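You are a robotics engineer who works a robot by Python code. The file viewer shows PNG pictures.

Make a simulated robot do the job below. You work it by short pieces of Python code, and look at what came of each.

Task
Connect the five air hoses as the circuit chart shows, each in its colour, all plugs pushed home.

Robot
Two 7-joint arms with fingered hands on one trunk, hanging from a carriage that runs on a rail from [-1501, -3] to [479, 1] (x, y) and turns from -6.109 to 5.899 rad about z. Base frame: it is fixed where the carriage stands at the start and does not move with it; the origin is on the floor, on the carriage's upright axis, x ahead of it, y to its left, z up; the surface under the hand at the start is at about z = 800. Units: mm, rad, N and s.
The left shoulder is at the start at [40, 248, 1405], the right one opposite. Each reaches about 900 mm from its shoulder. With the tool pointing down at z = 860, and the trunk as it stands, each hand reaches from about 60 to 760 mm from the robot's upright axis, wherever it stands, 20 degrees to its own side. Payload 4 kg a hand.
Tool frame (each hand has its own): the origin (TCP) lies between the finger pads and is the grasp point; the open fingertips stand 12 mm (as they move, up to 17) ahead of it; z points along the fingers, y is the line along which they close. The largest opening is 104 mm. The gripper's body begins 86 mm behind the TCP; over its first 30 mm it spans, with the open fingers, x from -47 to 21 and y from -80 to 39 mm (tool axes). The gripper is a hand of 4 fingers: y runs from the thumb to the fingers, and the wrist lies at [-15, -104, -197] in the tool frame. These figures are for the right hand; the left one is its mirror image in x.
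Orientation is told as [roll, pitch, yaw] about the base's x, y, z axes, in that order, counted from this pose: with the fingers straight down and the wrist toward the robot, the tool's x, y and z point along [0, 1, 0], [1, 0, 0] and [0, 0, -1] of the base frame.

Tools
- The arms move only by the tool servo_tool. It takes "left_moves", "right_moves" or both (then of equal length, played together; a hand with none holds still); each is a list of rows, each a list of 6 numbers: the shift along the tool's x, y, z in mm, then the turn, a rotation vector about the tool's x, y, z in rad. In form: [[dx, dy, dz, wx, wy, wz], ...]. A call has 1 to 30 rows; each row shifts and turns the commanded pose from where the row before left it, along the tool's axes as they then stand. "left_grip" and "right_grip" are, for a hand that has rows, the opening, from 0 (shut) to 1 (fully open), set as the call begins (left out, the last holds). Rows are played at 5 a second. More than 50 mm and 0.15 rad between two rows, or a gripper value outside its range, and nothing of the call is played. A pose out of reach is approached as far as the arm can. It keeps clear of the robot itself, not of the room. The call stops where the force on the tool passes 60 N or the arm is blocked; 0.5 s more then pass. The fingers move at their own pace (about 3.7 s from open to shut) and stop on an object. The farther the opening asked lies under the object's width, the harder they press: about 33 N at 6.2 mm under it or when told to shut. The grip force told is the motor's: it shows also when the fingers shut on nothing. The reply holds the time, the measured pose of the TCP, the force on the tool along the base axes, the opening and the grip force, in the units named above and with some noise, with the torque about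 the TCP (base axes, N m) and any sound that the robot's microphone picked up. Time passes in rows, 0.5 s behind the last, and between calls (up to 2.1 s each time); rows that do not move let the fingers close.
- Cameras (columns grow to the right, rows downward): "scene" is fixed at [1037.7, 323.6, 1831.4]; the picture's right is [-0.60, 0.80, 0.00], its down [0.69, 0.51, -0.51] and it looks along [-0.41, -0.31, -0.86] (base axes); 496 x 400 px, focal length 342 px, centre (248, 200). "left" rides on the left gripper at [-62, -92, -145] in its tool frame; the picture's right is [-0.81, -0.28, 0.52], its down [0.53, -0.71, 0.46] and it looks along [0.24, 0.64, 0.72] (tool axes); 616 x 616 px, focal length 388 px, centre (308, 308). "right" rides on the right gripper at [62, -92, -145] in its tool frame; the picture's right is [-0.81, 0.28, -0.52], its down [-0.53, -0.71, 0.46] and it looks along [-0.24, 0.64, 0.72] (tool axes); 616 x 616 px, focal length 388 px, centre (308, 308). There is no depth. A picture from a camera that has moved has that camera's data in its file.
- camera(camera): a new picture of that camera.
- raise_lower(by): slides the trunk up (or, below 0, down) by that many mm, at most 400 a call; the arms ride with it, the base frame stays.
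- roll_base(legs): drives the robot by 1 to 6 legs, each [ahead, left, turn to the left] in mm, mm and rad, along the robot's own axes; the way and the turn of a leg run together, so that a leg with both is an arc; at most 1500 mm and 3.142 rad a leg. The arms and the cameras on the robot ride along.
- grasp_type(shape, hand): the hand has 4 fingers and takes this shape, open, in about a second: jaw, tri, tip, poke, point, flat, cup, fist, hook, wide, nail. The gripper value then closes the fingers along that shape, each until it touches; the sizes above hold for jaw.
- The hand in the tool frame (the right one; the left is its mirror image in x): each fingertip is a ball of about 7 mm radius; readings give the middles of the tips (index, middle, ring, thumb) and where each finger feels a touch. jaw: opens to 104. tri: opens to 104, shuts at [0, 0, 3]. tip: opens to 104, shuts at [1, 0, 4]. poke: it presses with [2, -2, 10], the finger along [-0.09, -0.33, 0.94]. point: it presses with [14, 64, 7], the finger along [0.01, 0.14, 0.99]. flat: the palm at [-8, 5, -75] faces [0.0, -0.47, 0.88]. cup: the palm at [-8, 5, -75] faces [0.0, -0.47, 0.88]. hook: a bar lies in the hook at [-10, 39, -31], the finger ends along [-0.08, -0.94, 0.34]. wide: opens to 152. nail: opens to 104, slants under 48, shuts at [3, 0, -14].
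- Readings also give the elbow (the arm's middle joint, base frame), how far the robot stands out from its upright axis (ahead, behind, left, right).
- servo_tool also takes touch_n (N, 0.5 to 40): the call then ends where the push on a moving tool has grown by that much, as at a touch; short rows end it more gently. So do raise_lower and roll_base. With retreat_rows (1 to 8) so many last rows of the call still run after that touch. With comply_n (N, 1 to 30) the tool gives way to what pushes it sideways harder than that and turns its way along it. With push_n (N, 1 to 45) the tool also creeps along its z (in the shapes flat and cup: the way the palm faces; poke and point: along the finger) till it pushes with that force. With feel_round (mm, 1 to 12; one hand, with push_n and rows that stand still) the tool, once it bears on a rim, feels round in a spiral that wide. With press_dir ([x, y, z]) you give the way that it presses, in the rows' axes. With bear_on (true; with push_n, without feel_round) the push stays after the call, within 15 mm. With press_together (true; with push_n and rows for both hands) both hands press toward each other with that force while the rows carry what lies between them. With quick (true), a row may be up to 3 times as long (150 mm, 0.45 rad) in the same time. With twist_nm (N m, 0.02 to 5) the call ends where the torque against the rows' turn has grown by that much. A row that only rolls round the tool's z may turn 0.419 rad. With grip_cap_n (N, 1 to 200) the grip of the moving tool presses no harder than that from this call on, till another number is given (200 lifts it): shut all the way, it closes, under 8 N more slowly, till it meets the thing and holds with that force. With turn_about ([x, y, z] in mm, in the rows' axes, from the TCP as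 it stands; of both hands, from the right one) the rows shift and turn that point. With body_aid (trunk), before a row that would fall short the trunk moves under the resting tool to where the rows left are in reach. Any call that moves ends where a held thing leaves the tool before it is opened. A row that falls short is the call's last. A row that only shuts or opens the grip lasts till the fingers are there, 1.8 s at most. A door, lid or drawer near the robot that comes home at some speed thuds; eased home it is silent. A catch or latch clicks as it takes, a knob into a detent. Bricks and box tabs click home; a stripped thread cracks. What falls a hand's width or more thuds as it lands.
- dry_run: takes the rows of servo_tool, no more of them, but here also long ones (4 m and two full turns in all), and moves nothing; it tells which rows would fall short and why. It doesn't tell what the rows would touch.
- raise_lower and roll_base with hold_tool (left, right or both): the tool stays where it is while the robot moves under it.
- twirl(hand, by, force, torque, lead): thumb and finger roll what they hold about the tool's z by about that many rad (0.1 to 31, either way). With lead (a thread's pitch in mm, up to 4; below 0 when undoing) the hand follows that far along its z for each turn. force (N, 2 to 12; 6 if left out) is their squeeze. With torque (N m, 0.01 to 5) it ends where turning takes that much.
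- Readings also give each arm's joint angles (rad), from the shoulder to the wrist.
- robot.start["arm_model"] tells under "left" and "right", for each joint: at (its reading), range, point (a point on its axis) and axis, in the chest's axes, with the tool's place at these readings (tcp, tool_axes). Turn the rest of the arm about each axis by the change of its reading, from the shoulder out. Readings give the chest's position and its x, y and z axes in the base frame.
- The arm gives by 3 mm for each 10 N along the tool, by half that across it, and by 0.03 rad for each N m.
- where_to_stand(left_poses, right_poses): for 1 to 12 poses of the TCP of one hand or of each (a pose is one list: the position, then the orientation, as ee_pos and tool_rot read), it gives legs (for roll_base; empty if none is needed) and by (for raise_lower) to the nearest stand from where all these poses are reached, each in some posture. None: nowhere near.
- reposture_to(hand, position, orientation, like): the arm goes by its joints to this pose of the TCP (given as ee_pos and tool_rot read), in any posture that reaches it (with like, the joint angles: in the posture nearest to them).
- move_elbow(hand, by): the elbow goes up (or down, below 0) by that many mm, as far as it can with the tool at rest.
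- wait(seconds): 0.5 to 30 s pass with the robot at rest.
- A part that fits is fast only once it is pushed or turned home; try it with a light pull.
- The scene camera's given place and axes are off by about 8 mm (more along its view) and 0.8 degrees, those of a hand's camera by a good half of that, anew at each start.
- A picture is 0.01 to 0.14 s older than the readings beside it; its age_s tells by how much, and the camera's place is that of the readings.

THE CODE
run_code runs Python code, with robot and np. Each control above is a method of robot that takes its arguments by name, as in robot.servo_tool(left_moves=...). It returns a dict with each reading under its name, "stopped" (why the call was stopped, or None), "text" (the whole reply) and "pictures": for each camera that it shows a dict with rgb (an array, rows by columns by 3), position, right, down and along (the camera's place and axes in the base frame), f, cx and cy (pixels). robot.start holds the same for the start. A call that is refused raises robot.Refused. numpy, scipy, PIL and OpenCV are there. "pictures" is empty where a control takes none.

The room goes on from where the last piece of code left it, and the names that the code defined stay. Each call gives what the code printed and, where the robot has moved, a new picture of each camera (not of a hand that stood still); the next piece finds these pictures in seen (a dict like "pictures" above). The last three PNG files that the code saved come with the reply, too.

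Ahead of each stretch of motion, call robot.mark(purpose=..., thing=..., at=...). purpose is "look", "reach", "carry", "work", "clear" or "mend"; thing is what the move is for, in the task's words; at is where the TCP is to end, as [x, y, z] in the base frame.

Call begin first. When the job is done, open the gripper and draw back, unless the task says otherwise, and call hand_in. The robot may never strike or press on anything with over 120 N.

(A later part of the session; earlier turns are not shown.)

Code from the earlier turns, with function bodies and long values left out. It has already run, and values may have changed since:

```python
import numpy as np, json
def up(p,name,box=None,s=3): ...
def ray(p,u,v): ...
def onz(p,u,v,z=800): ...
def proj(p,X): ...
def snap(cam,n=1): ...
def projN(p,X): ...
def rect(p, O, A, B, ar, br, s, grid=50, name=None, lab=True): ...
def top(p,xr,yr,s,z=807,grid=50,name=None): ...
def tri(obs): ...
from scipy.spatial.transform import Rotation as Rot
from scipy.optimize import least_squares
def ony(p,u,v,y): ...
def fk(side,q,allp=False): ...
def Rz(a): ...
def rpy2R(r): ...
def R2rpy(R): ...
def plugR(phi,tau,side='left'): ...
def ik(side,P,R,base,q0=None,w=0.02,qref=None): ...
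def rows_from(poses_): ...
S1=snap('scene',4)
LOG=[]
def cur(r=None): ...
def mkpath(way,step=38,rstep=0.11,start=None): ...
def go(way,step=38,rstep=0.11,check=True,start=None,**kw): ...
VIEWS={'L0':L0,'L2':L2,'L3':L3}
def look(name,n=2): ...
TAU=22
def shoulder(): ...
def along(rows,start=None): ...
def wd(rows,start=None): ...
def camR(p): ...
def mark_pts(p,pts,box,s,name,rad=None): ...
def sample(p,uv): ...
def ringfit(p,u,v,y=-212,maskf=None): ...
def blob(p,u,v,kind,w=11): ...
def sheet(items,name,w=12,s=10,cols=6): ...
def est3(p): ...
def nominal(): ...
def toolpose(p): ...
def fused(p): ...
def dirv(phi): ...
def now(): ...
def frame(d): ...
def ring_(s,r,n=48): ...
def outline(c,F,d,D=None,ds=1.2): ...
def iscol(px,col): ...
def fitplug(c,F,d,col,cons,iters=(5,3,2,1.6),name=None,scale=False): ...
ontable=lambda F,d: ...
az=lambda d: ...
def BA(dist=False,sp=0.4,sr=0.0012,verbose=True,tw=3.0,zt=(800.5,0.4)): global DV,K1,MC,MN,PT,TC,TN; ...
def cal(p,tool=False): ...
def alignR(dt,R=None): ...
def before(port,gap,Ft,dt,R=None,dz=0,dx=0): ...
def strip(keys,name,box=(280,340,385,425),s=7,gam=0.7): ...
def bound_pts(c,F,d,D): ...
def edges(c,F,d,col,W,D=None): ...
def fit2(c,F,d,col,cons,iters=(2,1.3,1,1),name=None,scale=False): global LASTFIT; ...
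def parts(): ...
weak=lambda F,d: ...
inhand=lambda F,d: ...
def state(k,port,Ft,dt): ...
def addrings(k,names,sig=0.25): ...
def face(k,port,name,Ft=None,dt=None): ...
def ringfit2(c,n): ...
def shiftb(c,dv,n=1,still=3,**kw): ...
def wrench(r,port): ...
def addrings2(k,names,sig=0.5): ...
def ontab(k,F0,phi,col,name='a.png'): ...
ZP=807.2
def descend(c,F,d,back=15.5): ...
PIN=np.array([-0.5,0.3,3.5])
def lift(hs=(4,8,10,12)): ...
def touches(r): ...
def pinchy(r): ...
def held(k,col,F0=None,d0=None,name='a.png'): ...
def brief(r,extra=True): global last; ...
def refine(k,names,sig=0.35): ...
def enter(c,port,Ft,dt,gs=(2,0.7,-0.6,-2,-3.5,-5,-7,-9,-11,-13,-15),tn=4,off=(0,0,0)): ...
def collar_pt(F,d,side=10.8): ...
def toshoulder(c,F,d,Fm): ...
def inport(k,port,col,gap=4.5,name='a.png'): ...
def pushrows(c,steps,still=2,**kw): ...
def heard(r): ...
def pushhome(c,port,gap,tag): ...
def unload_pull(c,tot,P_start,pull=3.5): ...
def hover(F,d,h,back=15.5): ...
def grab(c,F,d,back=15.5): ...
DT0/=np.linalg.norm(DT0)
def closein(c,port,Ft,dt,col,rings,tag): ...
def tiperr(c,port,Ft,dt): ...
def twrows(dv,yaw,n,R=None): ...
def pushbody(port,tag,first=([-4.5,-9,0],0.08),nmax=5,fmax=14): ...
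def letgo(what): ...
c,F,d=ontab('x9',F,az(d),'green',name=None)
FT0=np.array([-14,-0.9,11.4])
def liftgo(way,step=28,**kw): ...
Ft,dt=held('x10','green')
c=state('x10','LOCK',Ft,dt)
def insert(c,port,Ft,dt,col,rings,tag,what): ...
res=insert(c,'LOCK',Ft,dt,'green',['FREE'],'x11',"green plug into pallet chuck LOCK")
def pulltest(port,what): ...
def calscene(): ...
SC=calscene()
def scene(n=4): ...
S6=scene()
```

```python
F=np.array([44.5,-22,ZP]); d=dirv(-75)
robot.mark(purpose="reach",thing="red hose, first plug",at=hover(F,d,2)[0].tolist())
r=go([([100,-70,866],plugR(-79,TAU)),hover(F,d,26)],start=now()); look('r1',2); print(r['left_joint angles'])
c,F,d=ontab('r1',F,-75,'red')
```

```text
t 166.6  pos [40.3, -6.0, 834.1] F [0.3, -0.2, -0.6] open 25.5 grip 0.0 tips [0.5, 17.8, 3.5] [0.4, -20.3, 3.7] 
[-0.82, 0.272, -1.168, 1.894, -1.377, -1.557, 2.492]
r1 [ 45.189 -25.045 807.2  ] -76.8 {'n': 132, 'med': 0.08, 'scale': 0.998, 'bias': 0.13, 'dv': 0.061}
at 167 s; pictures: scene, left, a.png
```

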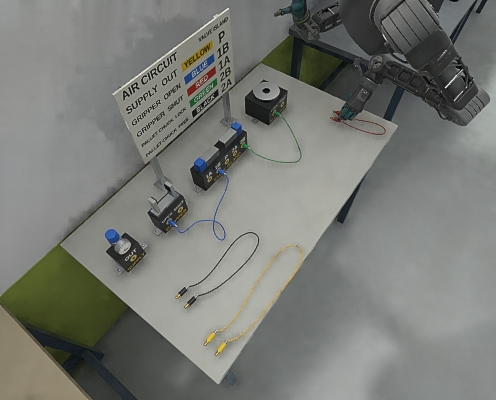

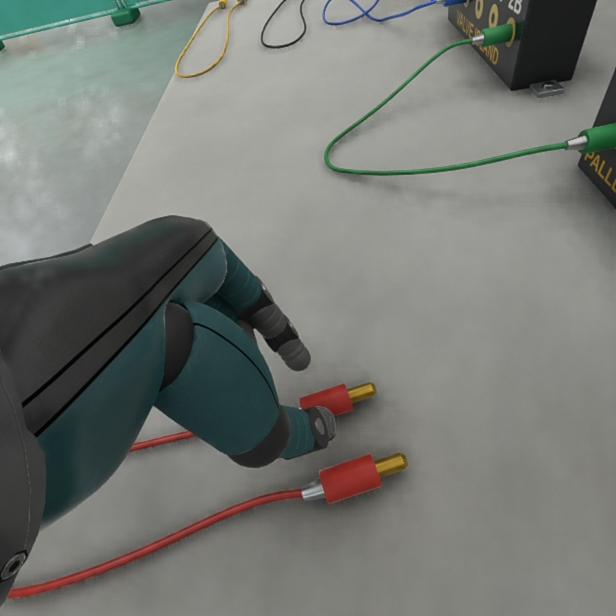

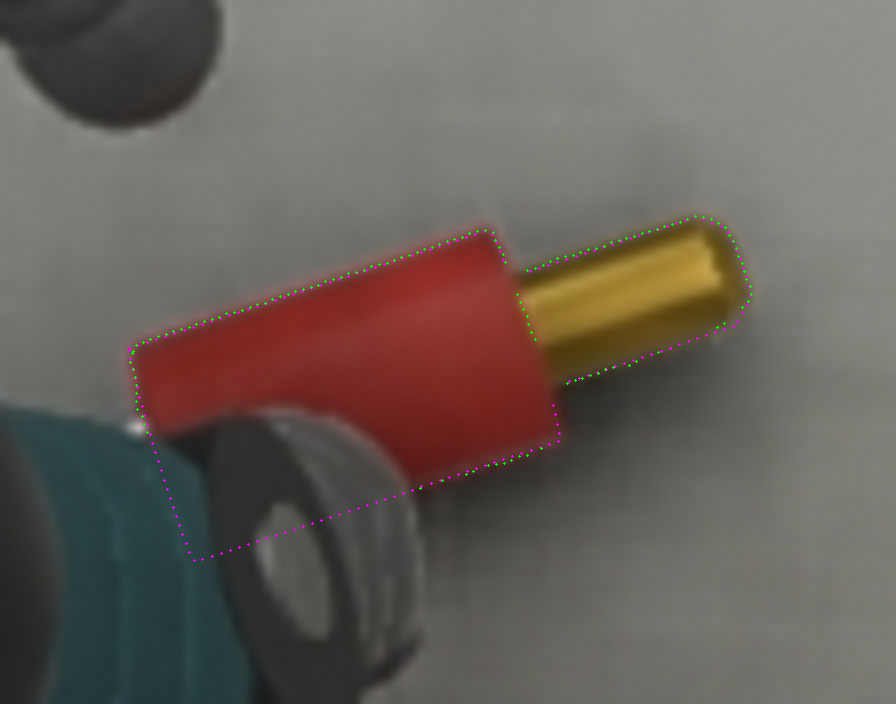

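```python
def iscol(px,col):
    r,g,b=px[...,0],px[...,1],px[...,2]
    return dict(blue=(b-r>22),red=(r-g>30)&(g-b<14),green=(g-r>20)&(g-b>8),yellow=(g-b>45),black=(px.max(-1)<62),brass=(r-b>20)&(g-b>10))[col]
r=grab(c,F,d)
robot.mark(purpose="carry",thing="red hose, first plug, to valve island 1A",at=(PT['1A']+[0,32,5]).tolist())
r=liftgo([([250,25,848],plugR(-80,TAU)),([520,55,858],plugR(-84,TAU)),([622,10,864],plugR(-87,TAU)),([600,-115,862],plugR(-89,TAU)),before(PT['1A'],20,FT0,DT0)],step=32); look('r2',3)
refine('r2',['1A','P']); Ft,dt=held('r2','red'); c=state('r2','1A',Ft,dt)
```

```text
t 168.7 STOP stopped in row 8 (left hand): the force on the tool changed by as much as was asked; the commanded pose now li pos [39.9, -9.5, 811.0] F [0.1, 0.2, 0.9] open 25.4 grip 0.0 tips [0.5, 17.8, 3.5] [0.4, -20.3, 3.7] left_touch: [-, -, -, [6.6, -20.7, 10.3]]
t 170.7  pos [39.9, -9.8, 811.2] F [-0.3, -0.5, 2.9] open 8.1 grip 32.9 tips [-2.0, 9.9, 4.2] [1.0, -11.0, 1.7] left_mean force: [-0.11, -1.22, 3.81] | left_touch: [[-0.5, 7.3, 4.2], -, -, [1.1, -6.1, 2.9]]
t 174.5 STOP stopped in row 18 (left hand): the held thing left the tool; the commanded pose is now the measured one pos [366.5, 40.4, 855.8] F [0.1, -0.1, 0.6] open 0.9 grip 0.1 tips [-4.1, -8.7, -1.8] [6.2, 3.0, -2.3] 
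  rings 1A[-1.9 -1.4] dv [-0.797 -0.675 -0.505]
Traceback (most recent call last):
  File "code56", line 12, in held
    F,d,_=fitplug(c,F0,d0,col,lambda F,d: np.array([((F-15*d)[1]-y0)/0.1,(d[1]+0.03)/0.002]),iters=(6,4,2.5))
          ~~~~~~~^^^^^^^^^^^^^^^^^^^^^^^^^^^^^^^^^^^^^^^^^^^^^^^^^^^^^^^^^^^^^^^^^^^^^^^^^^^^^^^^^^^^^^^^^^^^
  File "code22", line 48, in fitplug
    s=least_squares(ff,np.zeros(6),x_scale=[1,1,1,.05,.05,.05]); res=f(s.x)[:-1]*0.5; F,M2=st(s.x); d=M2[:,0]
  File "code22", line 47, in ff
    r=f(x); r=np.sign(r)*np.sqrt(np.log1p(r**2)); F2,M2=st(x); return np.r_[r[:-1],f(x)[-1],cons(F2,M2[:,0])]
  File "code22", line 44, in f
    F2,M2=st(x); uv,_=projN(c,F2+(Lq*(1+x[5]))@M2.T)
                                 ~~~~~~~~~~~~~^~~~~
ValueError: matmul: Input operand 1 has a mismatch in its core dimension 0, with gufunc signature (n?,k),(k,m?)->(n?,m?) (size 3 is different from 0)
at 175 s; pictures: scene, left
```

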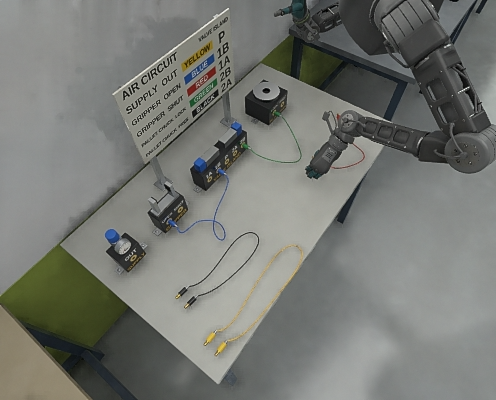

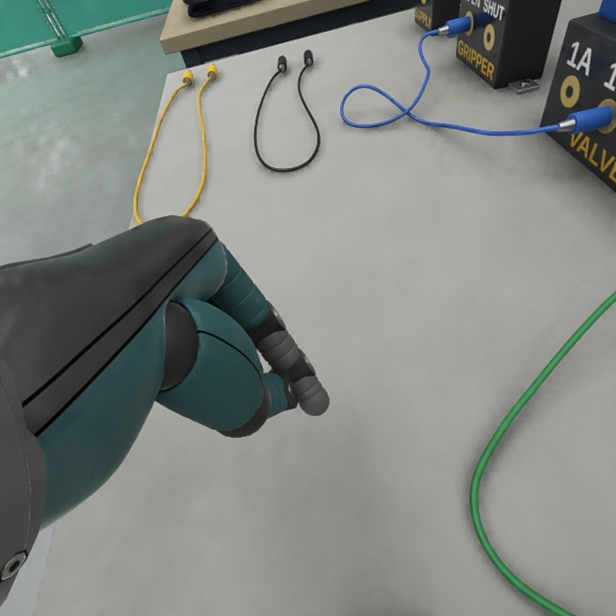

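```python
print(r['text'][-400:])
S7=scene(); top(S7,(-80,450),(-120,230),2.8,name='a.png')
for q in LOG:
    if 140<q['t']<176 or 27<q['t']<35 or 95<q['t']<104: print(q['t'],q['left_opening'],q['left_grasp_force'],end=' | ')
```

```text
urn about the tool's z of: [2.094, -1.92]
trunk travel left (down, up): [-464.0, 299.0]
robot x, y, heading: [-2.3, 3.0, -0.761]
stands out: [277.0, 281.0, 599.0, 390.0]
chest position: [0.8, -0.1, 1341.5]
chest axes: [[0.7253, -0.6884, 0.0002], [0.6884, 0.7253, 0.0004], [-0.0004, -0.0001, 1.0]]
stopped in row 18 (left hand): the held thing left the tool; the commanded pose is now the measured one
28.4 11.4 6.9 | 29.8 11.5 13.3 | 31.4 10.2 16.2 | 33.3 9.8 21.4 | 34.4 9.7 21.4 | 95.7 7.3 33.3 | 97.0 9.4 14.5 | 101.7 10.4 14.2 | 103.0 10.4 15.3 | 140.1 7.7 32.9 | 140.7 7.7 33.0 | 141.5 7.7 33.0 | 142.7 7.7 33.1 | 144.4 23.3 0.1 | 146.5 23.2 0.0 | 148.0 23.2 0.0 | 149.9 23.2 0.0 | 152.0 8.8 32.9 | 154.7 8.2 23.2 | 155.8 8.2 22.8 | 158.1 8.4 32.8 | 159.3 8.8 33.1 | 160.0 8.8 33.0 | 160.6 8.8 33.3 | 161.4 8.8 32.7 | 163.0 8.8 32.9 | 164.7 25.5 0.1 | 166.6 25.5 0.0 | 168.7 25.4 0.0 | 170.7 8.1 32.9 | 174.5 0.9 0.1 |
at 175 s; pictures: a.png
```

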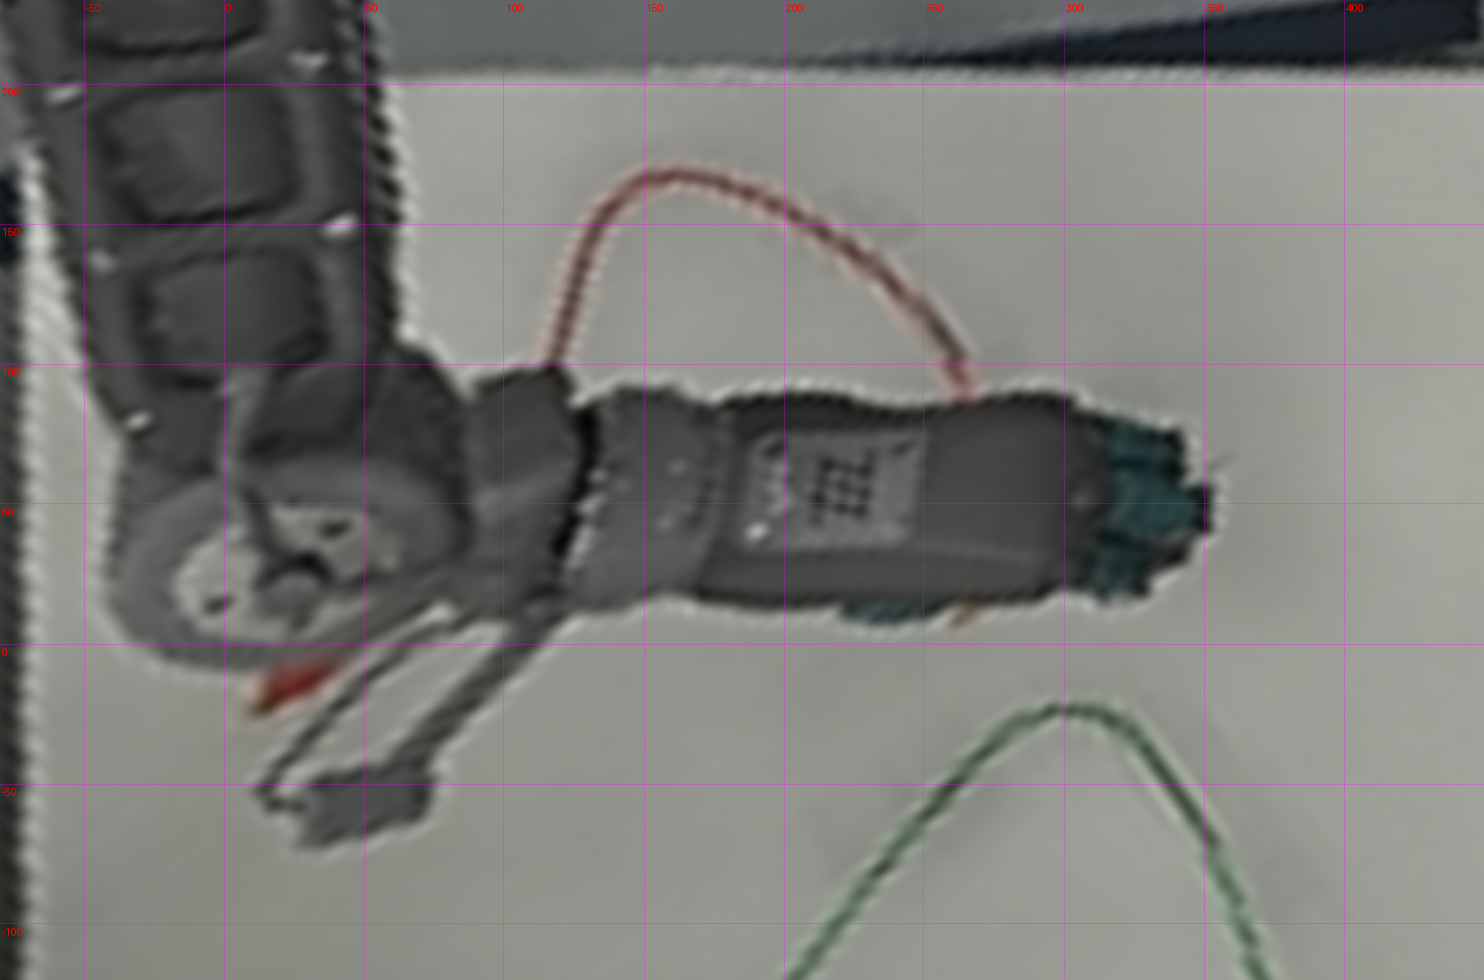

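```python
robot.mark(purpose="mend",thing="red hose, first plug",at=[268,38,812])
r=go([([275,42,846],plugR(-98,TAU))],step=16,start=now(),left_grip=0.22); look('r3',2)
top(cal('r3'),(220,320),(-20,80),9,z=807,grid=10,name='a.png')
```

```text
t 176.4  pos [274.1, 42.8, 845.1] F [-0.5, 0.0, -0.1] open 22.9 grip 0.0 tips [-0.6, 18.2, 4.4] [-0.1, -19.7, 2.5]
at 176 s; pictures: scene, left, a.png
```

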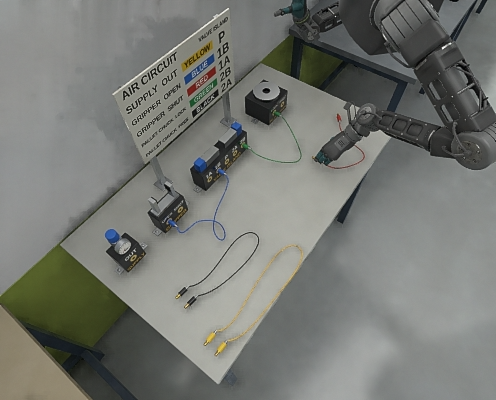

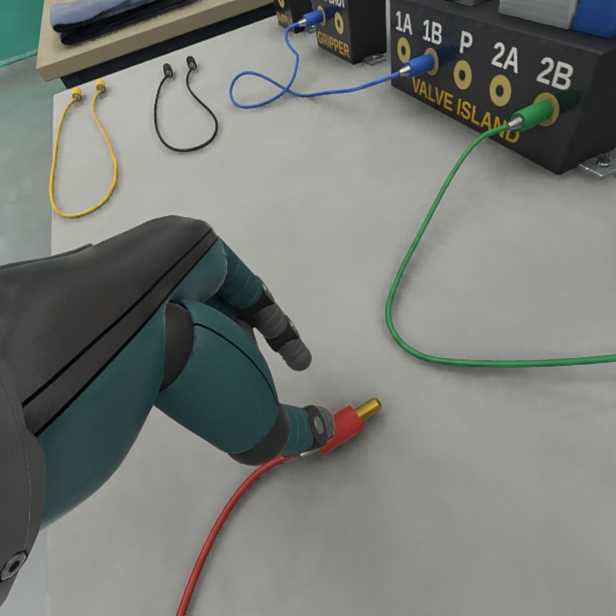

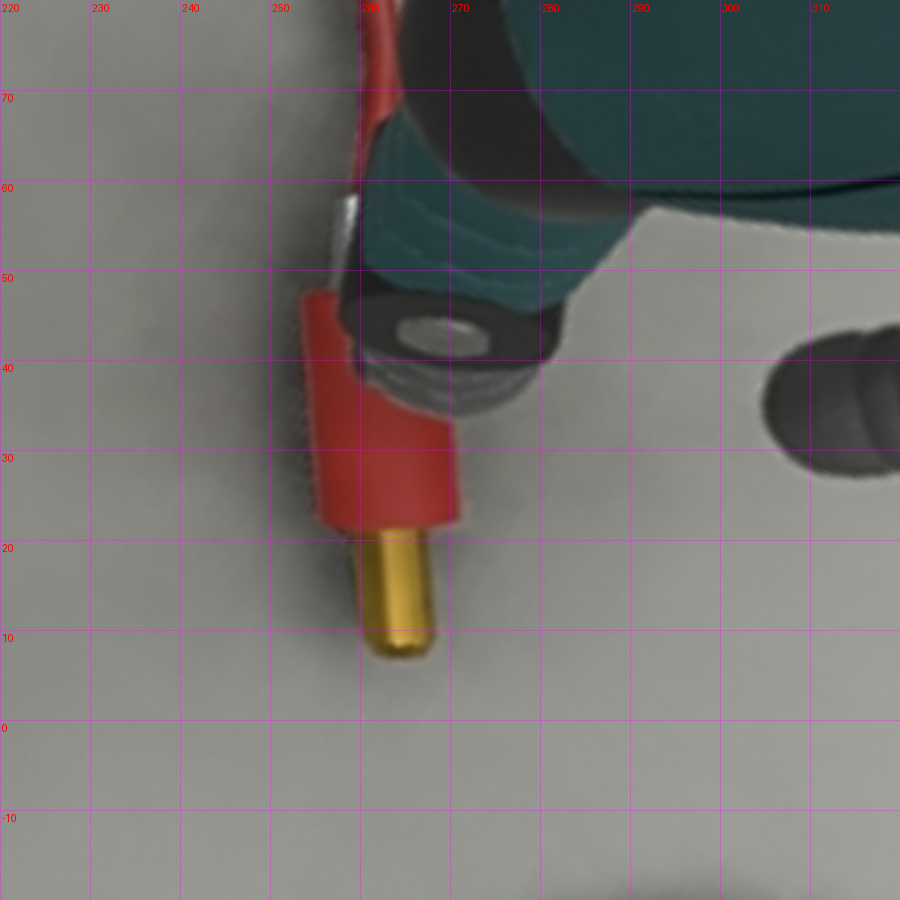

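```python
def grab(c,F,d,back=15.5,cap=16):
    Rg=plugR(az(d),TAU); G=F-back*d; h0=(c['P']+c['R']@PIN-G)[2]
    rows=rows_from([(c['P'],c['R'])]+[(G+[0,0,h]-Rg@PIN,Rg) for h in (21,16,11,6.5,3.5,1.5,0,-1.5,-3,-4.5) if h<h0-2])
    r=brief(robot.servo_tool(left_moves=rows,touch_n=3))
    assert r['left_ee_pos'][2]<814.8
    return brief(robot.servo_tool(left_moves=[[0]*6]*3,left_grip=0,grip_cap_n=cap,push_n=3,press_dir=(Rg.T@[0,0,-1.]).tolist()))
def lift(hs=(4,8,10,12),cap=28):
    u=cur()[1].T@[0,0,1.]; return brief(robot.servo_tool(left_moves=[list(u*h)+[0,0,0] for h in hs],left_grip=0,grip_cap_n=cap))
c,F,d=ontab('r3',[263.3,22.3],-86,'red',name=None)
r=go([hover(F,d,18)],step=12,rstep=0.09,start=(c['P'],c['R'])); look('r4',2); c,F,d=ontab('r4',F,az(d),'red',name=None)
r=grab(c,F,d)
robot.mark(purpose="carry",thing="red hose, first plug, to valve island 1A",at=(PT['1A']+[0,32,5]).tolist())
r=lift(); look('r5',2); Ft,dt=held('r5','red')
```

```text
r3 [262.992  22.473 807.2  ] -84.9 {'n': 97, 'med': 0.08, 'scale': 0.996, 'bias': 0.16, 'dv': 0.155}
t 177.4  pos [261.5, 39.0, 827.8] F [0.4, 0.6, 0.1] open 22.9 grip 0.0 tips [-0.6, 18.2, 4.4] [-0.1, -19.7, 2.5] 
r4 [263.889  22.407 807.2  ] -85.0 {'n': 130, 'med': 0.08, 'scale': 1.001, 'bias': 0.17, 'dv': 0.059}
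t 179.2 STOP stopped in row 6 (left hand): the force on the tool changed by as much as was asked; the commanded pose now li pos [260.5, 39.1, 813.3] F [0.4, 0.0, 1.0] open 23.0 grip 0.0 tips [-0.6, 18.2, 4.4] [-0.1, -19.7, 2.5] left_touch: [-, -, -, [6.7, -20.7, 11.5]]
t 181.5  pos [263.4, 38.9, 811.5] F [-1.7, -0.9, 3.0] open 11.5 grip 16.1 tips [-8.2, 10.7, 3.7] [-0.6, -11.2, 1.7] left_mean force: [-0.3, -0.07, 3.36] | left_touch: [[-5.6, 6.6, 4.2], -, -, [-1.2, -8.0, 5.3]]
t 182.8 STOP stopped in row 4 (left hand): the held thing left the tool; the commanded pose is now the measured one pos [262.6, 40.0, 845.2] F [0.5, -0.3, -0.4] open 3.4 grip 0.1 tips [-2.6, 0.0, 1.4] [-12.8, 5.1, -2.7] 
Traceback (most recent call last):
  File "code56", line 12, in held
    F,d,_=fitplug(c,F0,d0,col,lambda F,d: np.array([((F-15*d)[1]-y0)/0.1,(d[1]+0.03)/0.002]),iters=(6,4,2.5))
          ~~~~~~~^^^^^^^^^^^^^^^^^^^^^^^^^^^^^^^^^^^^^^^^^^^^^^^^^^^^^^^^^^^^^^^^^^^^^^^^^^^^^^^^^^^^^^^^^^^^
  File "code22", line 48, in fitplug
    s=least_squares(ff,np.zeros(6),x_scale=[1,1,1,.05,.05,.05]); res=f(s.x)[:-1]*0.5; F,M2=st(s.x); d=M2[:,0]
  File "code22", line 47, in ff
    r=f(x); r=np.sign(r)*np.sqrt(np.log1p(r**2)); F2,M2=st(x); return np.r_[r[:-1],f(x)[-1],cons(F2,M2[:,0])]
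  File "code22", line 44, in f
    F2,M2=st(x); uv,_=projN(c,F2+(Lq*(1+x[5]))@M2.T)
                                 ~~~~~~~~~~~~~^~~~~
ValueError: matmul: Input operand 1 has a mismatch in its core dimension 0, with gufunc signature (n?,k),(k,m?)->(n?,m?) (size 3 is different from 0)
at 183 s; pictures: scene, left
```

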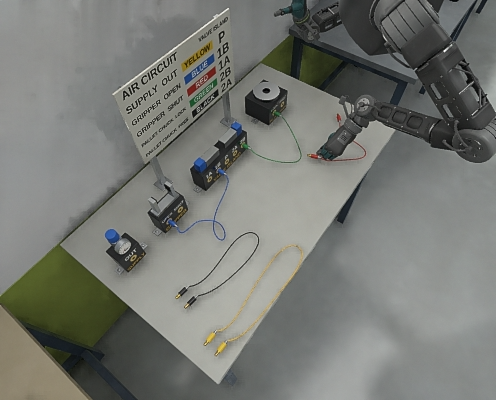

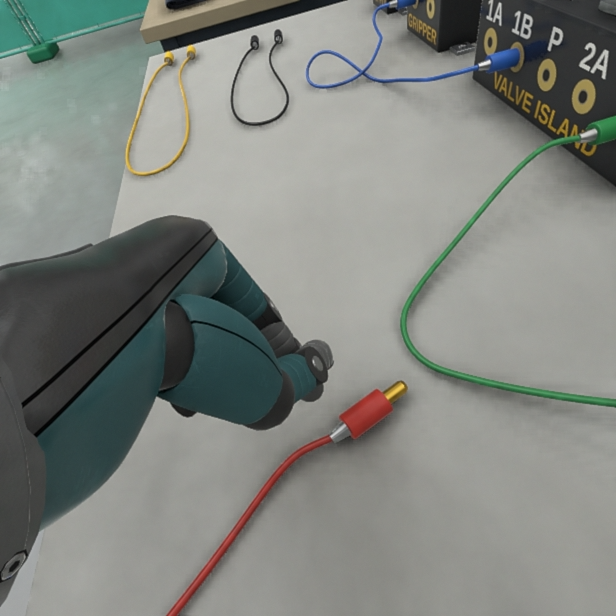

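```python
c=cal('r5'); F=onz(c,384,398,ZP); d=onz(c,405,383,ZP)-onz(c,347,426,ZP); c,F,d=ontab('r5',F,az(d),'red',name=None)
robot.mark(purpose="mend",thing="red hose, first plug",at=hover(F,d,2)[0].tolist())
r=go([hover(F,d,21)],step=7,rstep=0.06,start=(c['P'],c['R']),left_grip=0.22); look('r6',2); c,F,d=ontab('r6',F,az(d),'red',name=None)
assert r['left_opening']>20
def grab(c,F,d,back=15.5,cap=16):
    Rg=plugR(az(d),TAU); G=F-back*d; h0=(c['P']+c['R']@PIN-G)[2]
    rows=rows_from([(c['P'],c['R'])]+[(G+[0,0,h]-Rg@PIN,Rg) for h in (21,16,11,6.5,3.5,1.5,0,-1.5,-3,-4.5) if h<h0-2])
    r=brief(robot.servo_tool(left_moves=rows,touch_n=3))
    assert r['left_ee_pos'][2]<814.8
    return brief(robot.servo_tool(left_moves=[[0]*6],left_grip=0,grip_cap_n=cap))
r=grab(c,F,d); look('r7',2); up(VIEWS['r7'],'b.png',(260,310,420,450),6); held('r7','red')
```

```text
r5 [261.047   1.458 807.2  ] -67.8 {'n': 143, 'med': 0.1, 'scale': 1.003, 'bias': 0.16, 'dv': 0.254}
t 184.5  pos [254.6, 17.0, 832.2] F [-0.2, 0.6, 0.4] open 22.3 grip 0.1 tips [-0.5, 19.4, 3.8] [0.4, -20.3, 2.7] 
r6 [261.537   1.099 807.2  ] -68.2 {'n': 130, 'med': 0.06, 'scale': 1.001, 'bias': 0.08, 'dv': 0.05}
t 186.5 STOP stopped in row 7 (left hand): the force on the tool changed by as much as was asked; the commanded pose now li pos [254.7, 17.0, 812.5] F [-1.0, -0.3, 1.1] open 21.9 grip 0.1 tips [-0.5, 19.4, 3.8] [-0.1, -19.7, 3.1] left_touch: [-, -, -, [6.4, -20.9, 11.7]]
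t 187.8  pos [254.7, 17.1, 812.5] F [-0.2, 0.3, 0.1] open 9.1 grip 7.3 tips [-0.8, 10.8, 3.7] [-0.1, -14.3, 2.6] left_mean force: [-0.23, -0.15, 1.06] | left_touch: [[-1.1, 6.2, 4.3], -, -, [0.8, -8.4, 4.9]]
r7 Ft [-14.302  -2.336  11.52 ] dt [-0.917 -0.037  0.398] mid [-0.093 -1.758  5.356] pitch 23.4 n 113 med 0.1 y0 -1.43 scale at y0 1.008
at 188 s; pictures: scene, left, b.png, a.png
```

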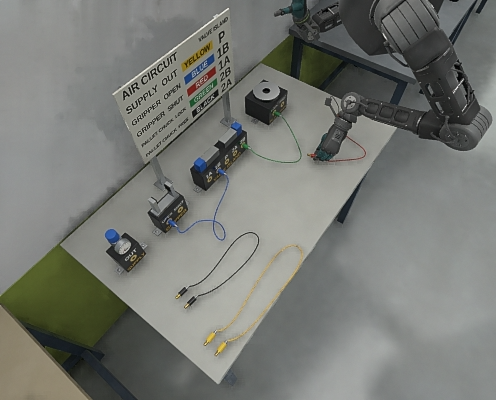

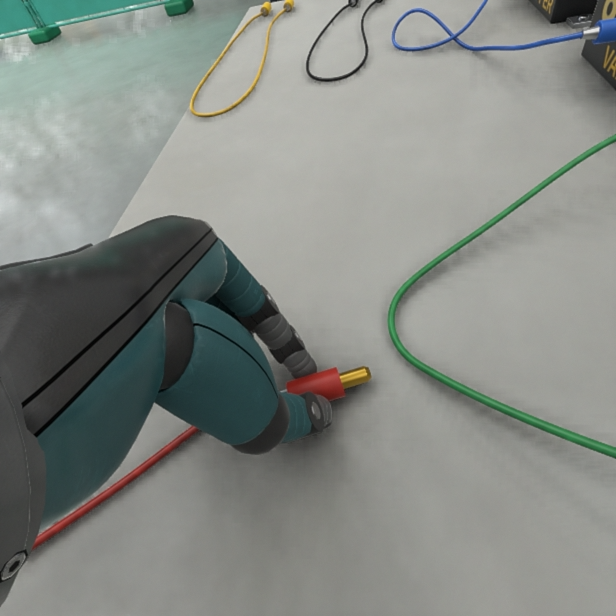

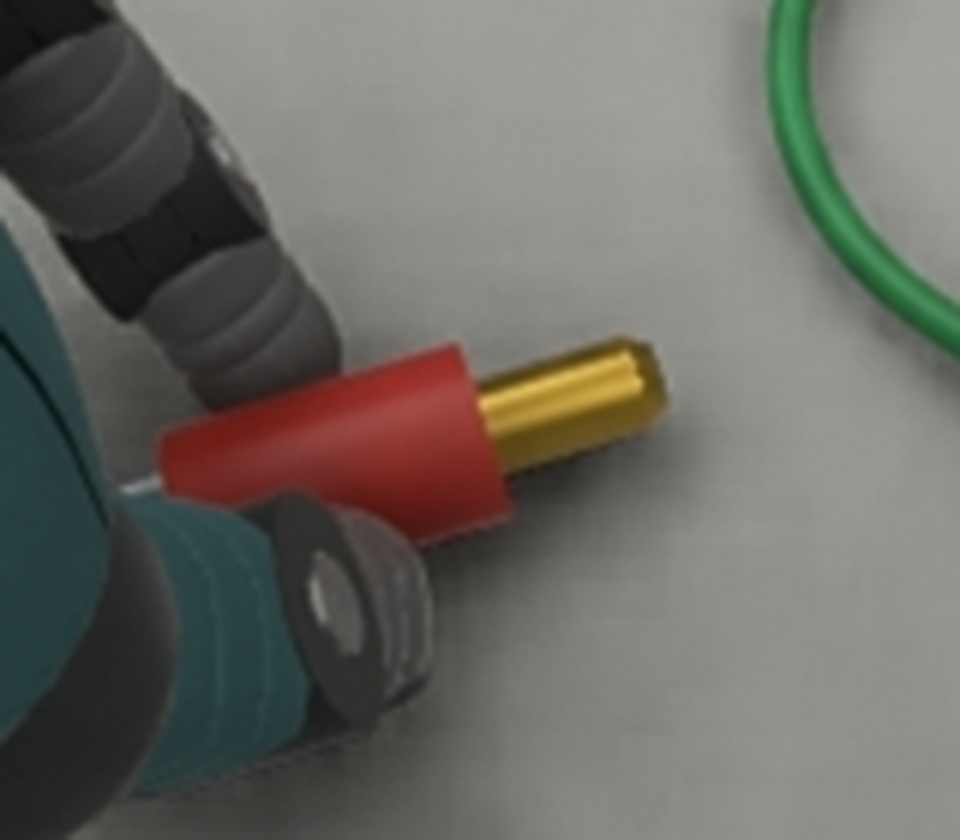

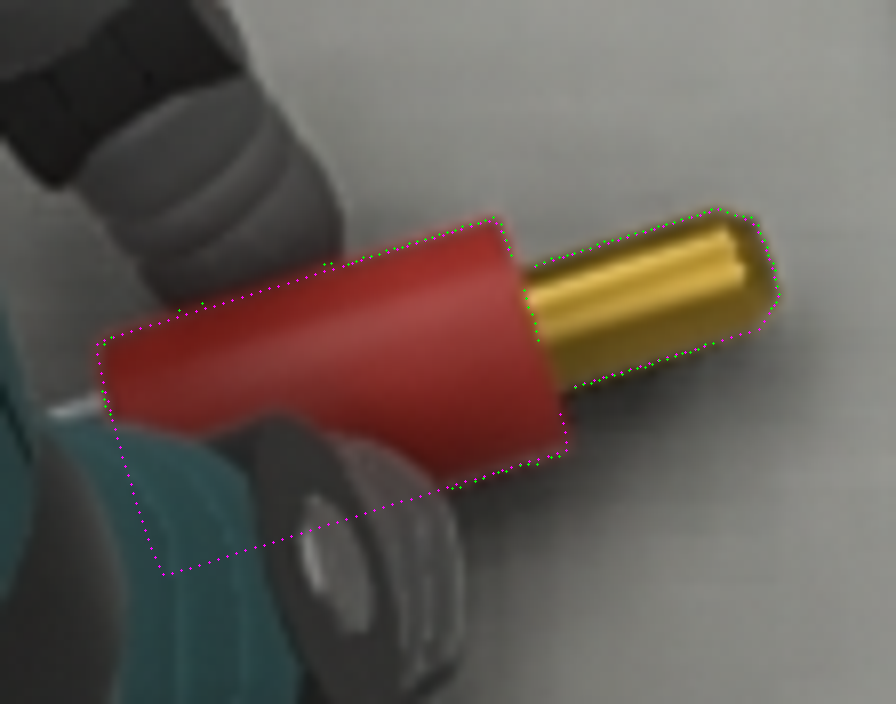

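```python
robot.mark(purpose="carry",thing="red hose, first plug, to valve island 1A",at=(PT['1A']+[0,32,5]).tolist())
r=lift(); look('r8',2); Ft,dt=held('r8','red',name='b.png')
assert not r['stopped']
r=go([([380,45,854],plugR(-78,TAU)),([540,58,860],plugR(-84,TAU)),([622,10,864],plugR(-87,TAU)),([600,-115,862],plugR(-89,TAU)),before(PT['1A'],20,FT0,DT0)],step=28,start=now()); look('r9',3)
assert not r['stopped']
refine('r9',['1A','P']); Ft,dt=held('r9','red'); c=state('r9','1A',Ft,dt)
```

```text
t 189.1  pos [255.4, 16.9, 846.9] F [-1.4, 0.1, -0.4] open 9.0 grip 12.8 tips [-1.4, 10.5, 3.4] [-0.9, -12.4, 2.3] left_touch: [[-1.3, 5.4, 5.8], -, -, [0.3, -7.7, 4.6]]
r8 Ft [-14.514  -1.858  11.989] dt [-0.926 -0.024  0.376] mid [-0.158 -1.479  6.157] pitch 22.1 n 145 med 0.08 y0 -1.05 scale at y0 1.01
t 195.3  pos [586.1, -165.7, 849.5] F [0.2, 0.1, -0.3] open 8.4 grip 13.0 tips [-1.7, 10.8, 4.1] [-2.1, -11.8, 2.6] left_touch: [[-0.9, 7.3, 5.4], -, -, [-1.2, -7.2, 3.9]]
  rings 1A[-0.6  1.5] dv [ 0.406 -0.476  0.345]
r9 Ft [-15.051  -0.189  12.431] dt [-0.963 -0.039  0.268] mid [-0.132  0.419  8.272] pitch 15.6 n 133 med 0.08 y0 -0.23 scale at y0 0.99
  tip-port [ 0.877 18.777  0.858] front-port [ 1.056 33.796 -0.699] dir [-0.012 -0.995  0.103]
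at 195 s; pictures: scene, left, b.png, a.png
```

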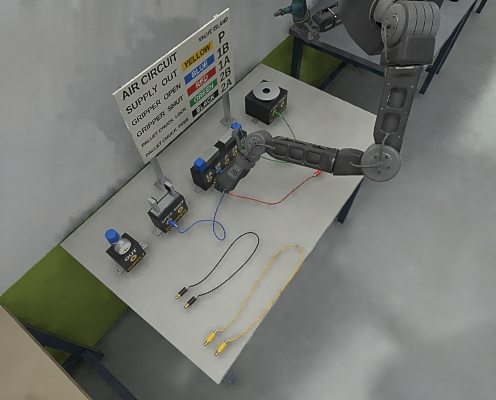

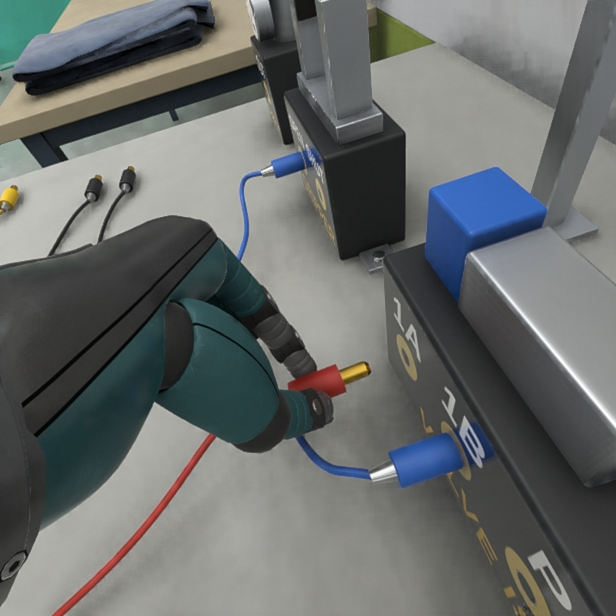

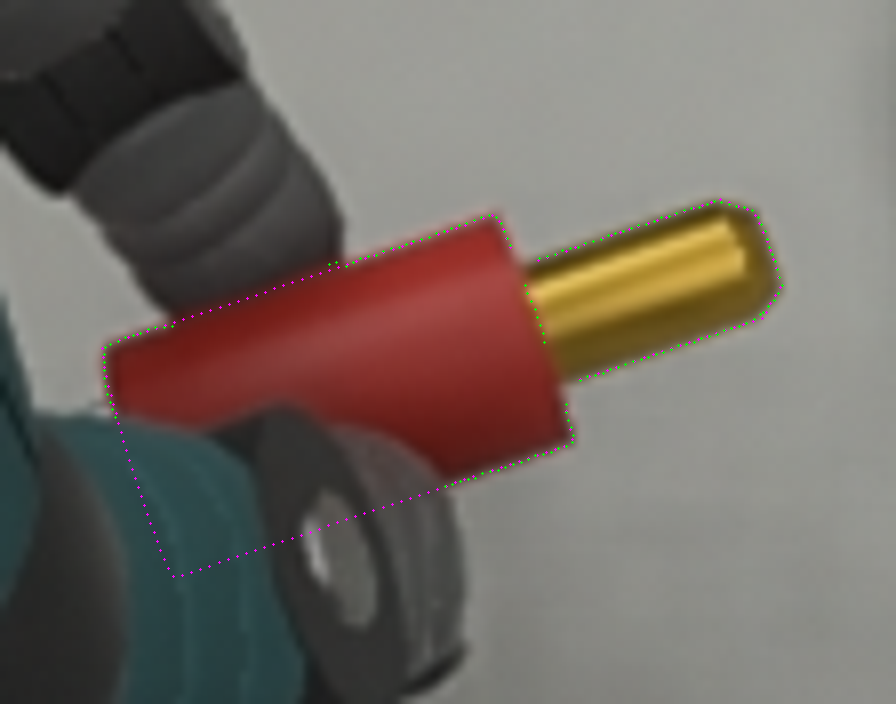

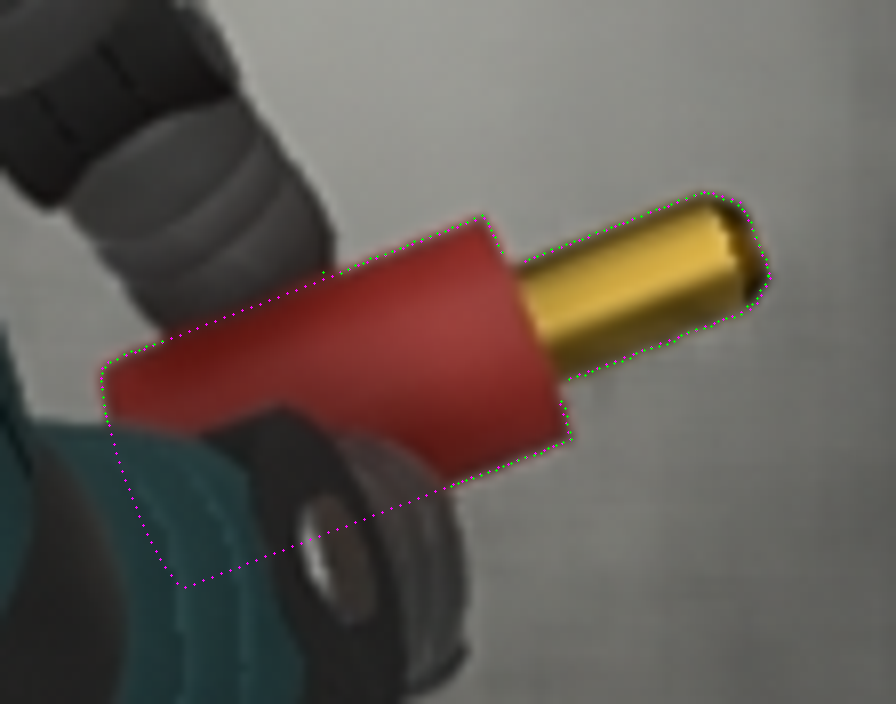

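```python
def held(k,col,F0=None,d0=None,name='a.png',sp=0.012):
    c=cal(k,True); F0=[-14.3,-0.6,11.6] if F0 is None else F0; d0=[-0.928,-0.02,0.372]; y0=pinchy(c['r'])
    F,d,_=fitplug(c,F0,d0,col,lambda F,d: np.array([((F-15*d)[1]-y0)/0.1,(d[2]-0.372)/0.002]),iters=(6,4,2.5))
    F1,d1,i1=fit2(c,F,d,col,lambda F,d: np.array([((F-15*d)[1]-y0)/0.1,(d[2]-0.372)/sp]),scale=True)
    F,d,i=fit2(c,F1,d1,col,lambda F,d: np.array([((F-15*d)[1]-y0)/0.3,(d[2]-0.372)/sp]),name=name)
    print(k,'Ft',F,'dt',d,'mid',F-15.5*d,'pitch',round(np.degrees(np.arcsin(d[2])),1),'n',i['n'],'med',i['med'],'y0',round(y0,2),'scale at y0',i1['scale'],'bnd',parts().get('bnd'))
    return F,d
for k,col in (('v10','blue'),('v11','blue'),('x2','green'),('r9','red')): held(k,col,name=None,sp=0.05)
Ft,dt=held('r9','red'); c=state('r9','1A',Ft,dt)
```

```text
v10 Ft [-15.636   0.999  11.895] dt [-0.928  0.055  0.368] mid [-1.247  0.15   6.195] pitch 21.6 n 136 med 0.06 y0 0.28 scale at y0 1.002 bnd (8, 0.01)
v11 Ft [-15.5     0.838  12.022] dt [-0.933  0.031  0.359] mid [-1.042  0.355  6.456] pitch 21.0 n 139 med 0.1 y0 0.88 scale at y0 1.013 bnd (8, -0.02)
x2 Ft [-14.221  -0.466  11.164] dt [-0.929  0.034  0.368] mid [ 0.179 -1.001  5.455] pitch 21.6 n 145 med 0.14 y0 -0.75 scale at y0 1.006 bnd (9, -0.07)
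r9 Ft [-14.849  -0.026  12.689] dt [-0.928  0.024  0.373] mid [-0.471 -0.402  6.913] pitch 21.9 n 138 med 0.09 y0 -0.23 scale at y0 1.004 bnd (7, -0.05)
r9 Ft [-14.849  -0.025  12.691] dt [-0.928  0.024  0.372] mid [-0.47  -0.4    6.917] pitch 21.9 n 138 med 0.09 y0 -0.23 scale at y0 1.004 bnd (7, -0.06)
  tip-port [ 1.994 18.813 -1.115] front-port [ 1.216 33.893 -1.015] dir [ 0.051 -0.999 -0.007]
at 195 s; pictures: a.png
```

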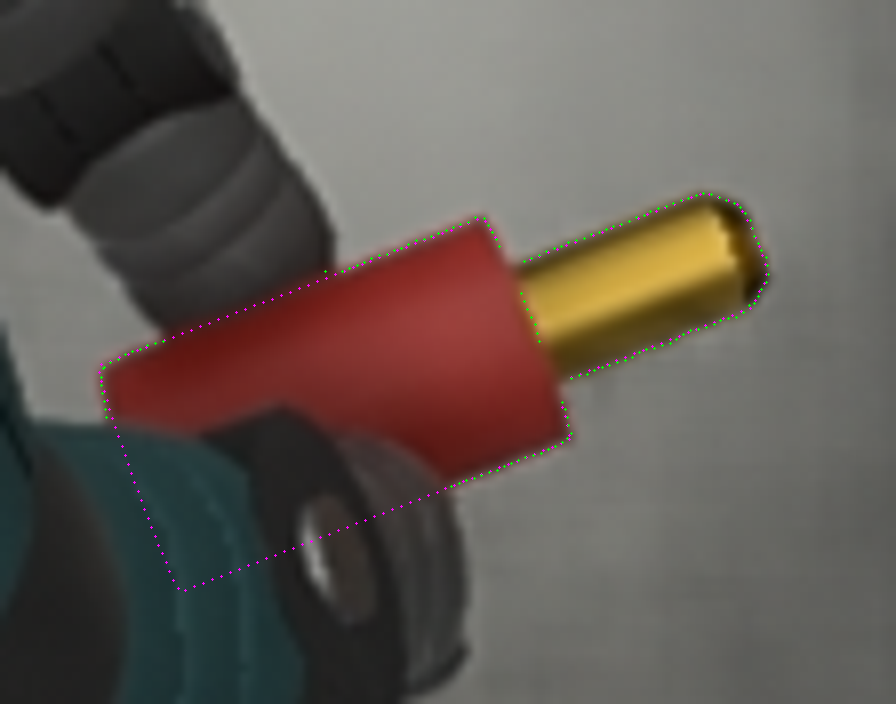

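```python
def pushbody(port,tag,first=([-4.5,-9,0],0.08),nmax=6,fmax=14):
    tot=np.zeros(4); ks=[]; dv,yaw=first; n=4
    for j in range(nmax):
        r=brief(robot.servo_tool(left_moves=twrows(dv,yaw,n),left_grip=0,grip_cap_n=200)); tot+=np.r_[dv,yaw]; k=f'{tag}_{j}'; look(k,1); ks.append(k); Fm,M=wrench(r,port); tips=np.array(r['left_fingertips'])
        if heard(r) or r['stopped'] or r['left_ee_pos'][1]-PT[port][1]<12.5 or tips[3,0]-tips[0,0]>4.5: break
        dv=np.array([np.clip(-18*M[2],-2.5,1.5),-4 if Fm[1]<fmax-3 else -2.2 if Fm[1]<fmax else 0,np.clip(10*M[0],-1,1)]); yaw=float(np.clip(0.4*M[2],-0.03,0.04)); n=2
    strip(ks[-4:],'a.png',box=(270,335,375,420),s=5); print('total',tot)
    return r,tot
def closein(c,port,Ft,dt,col,rings,tag):
    r=go([before(PT[port],10,Ft,dt),before(PT[port],3.5,Ft,dt)],step=6,rstep=0.04,start=(c['P'],c['R'])); look(tag,3)
    refine(tag,rings); Ft,dt=held(tag,col,Ft,dt,name='b.png'); return state(tag,port,Ft,dt),Ft,dt
def insert(c,port,Ft,dt,col,rings,tag,what):
    c,Ft,dt=closein(c,port,Ft,dt,col,rings+[port],tag+'a')
    res=dict(c=c,Ft=Ft,dt=dt,home=False)
    if np.abs(tiperr(c,port,Ft,dt)[[0,2]]).max()>2.4: return res
    return finish(c,port,Ft,dt,col,rings,tag,what)
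def finish(c,port,Ft,dt,col,rings,tag,what):
    robot.mark(purpose="work",thing=what,at=before(PT[port],-15,Ft,dt)[0].tolist())
    r=enter(c,port,Ft,dt); look(tag+'b',3); refine(tag+'b',rings); Ft,dt=held(tag+'b',col,Ft,dt,name='c.png'); c=state(tag+'b',port,Ft,dt)
    res=dict(c=c,Ft=Ft,dt=dt,home=False); e=tiperr(c,port,Ft,dt); d=c['R']@dt
    if e[1]>-2.5: return res
    yaw=float(np.clip(0.1-last['left_tool_rot'][2],0.04,0.12))
    r,tot=pushbody(port,tag+'c',first=([-2.5+np.clip(28*d[0],-2,1),-9,0.3],yaw))
    res['home']=heard(r); res['tot']=tot; return res
res=insert(c,'1A',Ft,dt,'red',['SHUT'],'r10',"red plug into valve island 1A"); print(res['home'])
```

```text
t 196.4  pos [586.2, -180.5, 850.5] F [1.0, 0.1, 0.5] open 8.4 grip 13.0 tips [-1.7, 10.8, 4.1] [-2.1, -11.8, 2.6] left_touch: [[-0.4, 6.4, 5.0], -, -, [-0.5, -7.6, 4.6]]
  rings SHUT[-0.5  1. ] 1A[-1.1  0.3] dv [-0.267 -0.46   0.523]
r10a Ft [-15.189  -0.601  11.673] dt [-0.929  0.025  0.37 ] mid [-0.796 -0.993  5.933] pitch 21.7 n 123 med 0.1 y0 -0.55 scale at y0 1.011 bnd (8, -0.07)
  tip-port [-0.403  4.273  0.811] front-port [-0.439 19.373  0.799] dir [ 0.002 -1.     0.001]
t 198.7 STOP stopped in row 9 (left hand): the force on the tool changed by as much as was asked; the commanded pose now li pos [588.2, -191.0, 851.1] F [0.8, 1.2, 2.1] open 6.5 grip 4.9 tips [-2.7, 2.8, 1.9] [4.1, -4.2, -0.6] 
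  rings SHUT[0.5 1.3] dv [0.483 0.039 0.69 ]
r10b Ft [-10.437   1.165  21.565] dt [-0.919  0.13   0.372] mid [ 3.805 -0.856 15.792] pitch 21.9 n 100 med 0.09 y0 -0.7 scale at y0 1.006 bnd None
  tip-port [ 5.836 -4.755 -9.576] front-port [ 4.191 10.255 -9.546] dir [ 0.109 -0.994 -0.002]
t 200.5  pos [584.5, -199.2, 849.9] F [-0.2, 1.1, 1.6] open 0.9 grip 12.3 tips [-1.0, 6.3, 2.9] [1.4, -4.0, 2.0] 
    F [-0.2  1.1  1.6] M about hole [0.033 0.011 0.013]
t 201.5  pos [583.3, -204.6, 850.2] F [0.4, 0.1, 0.2] open 0.3 grip 5.6 tips [-3.3, 5.9, 3.5] [0.0, -2.7, 1.4] 
    F [0.4 0.1 0.2] M about hole [-0.007 -0.007  0.012]
t 202.0 STOP stopped in row 1 (left hand): the held thing left the tool; the commanded pose is now the measured one pos [583.7, -205.5, 850.7] F [0.0, 0.0, 1.0] open 0.2 grip 9.4 tips [-2.5, 6.8, 4.7] [1.0, -4.1, 1.3] 
    F [0. 0. 1.] M about hole [0.038 0.012 0.02 ]
total [ -1.96  -17.      0.562   0.13 ]
False
at 202 s; pictures: scene, left, b.png, c.png, a.png
```

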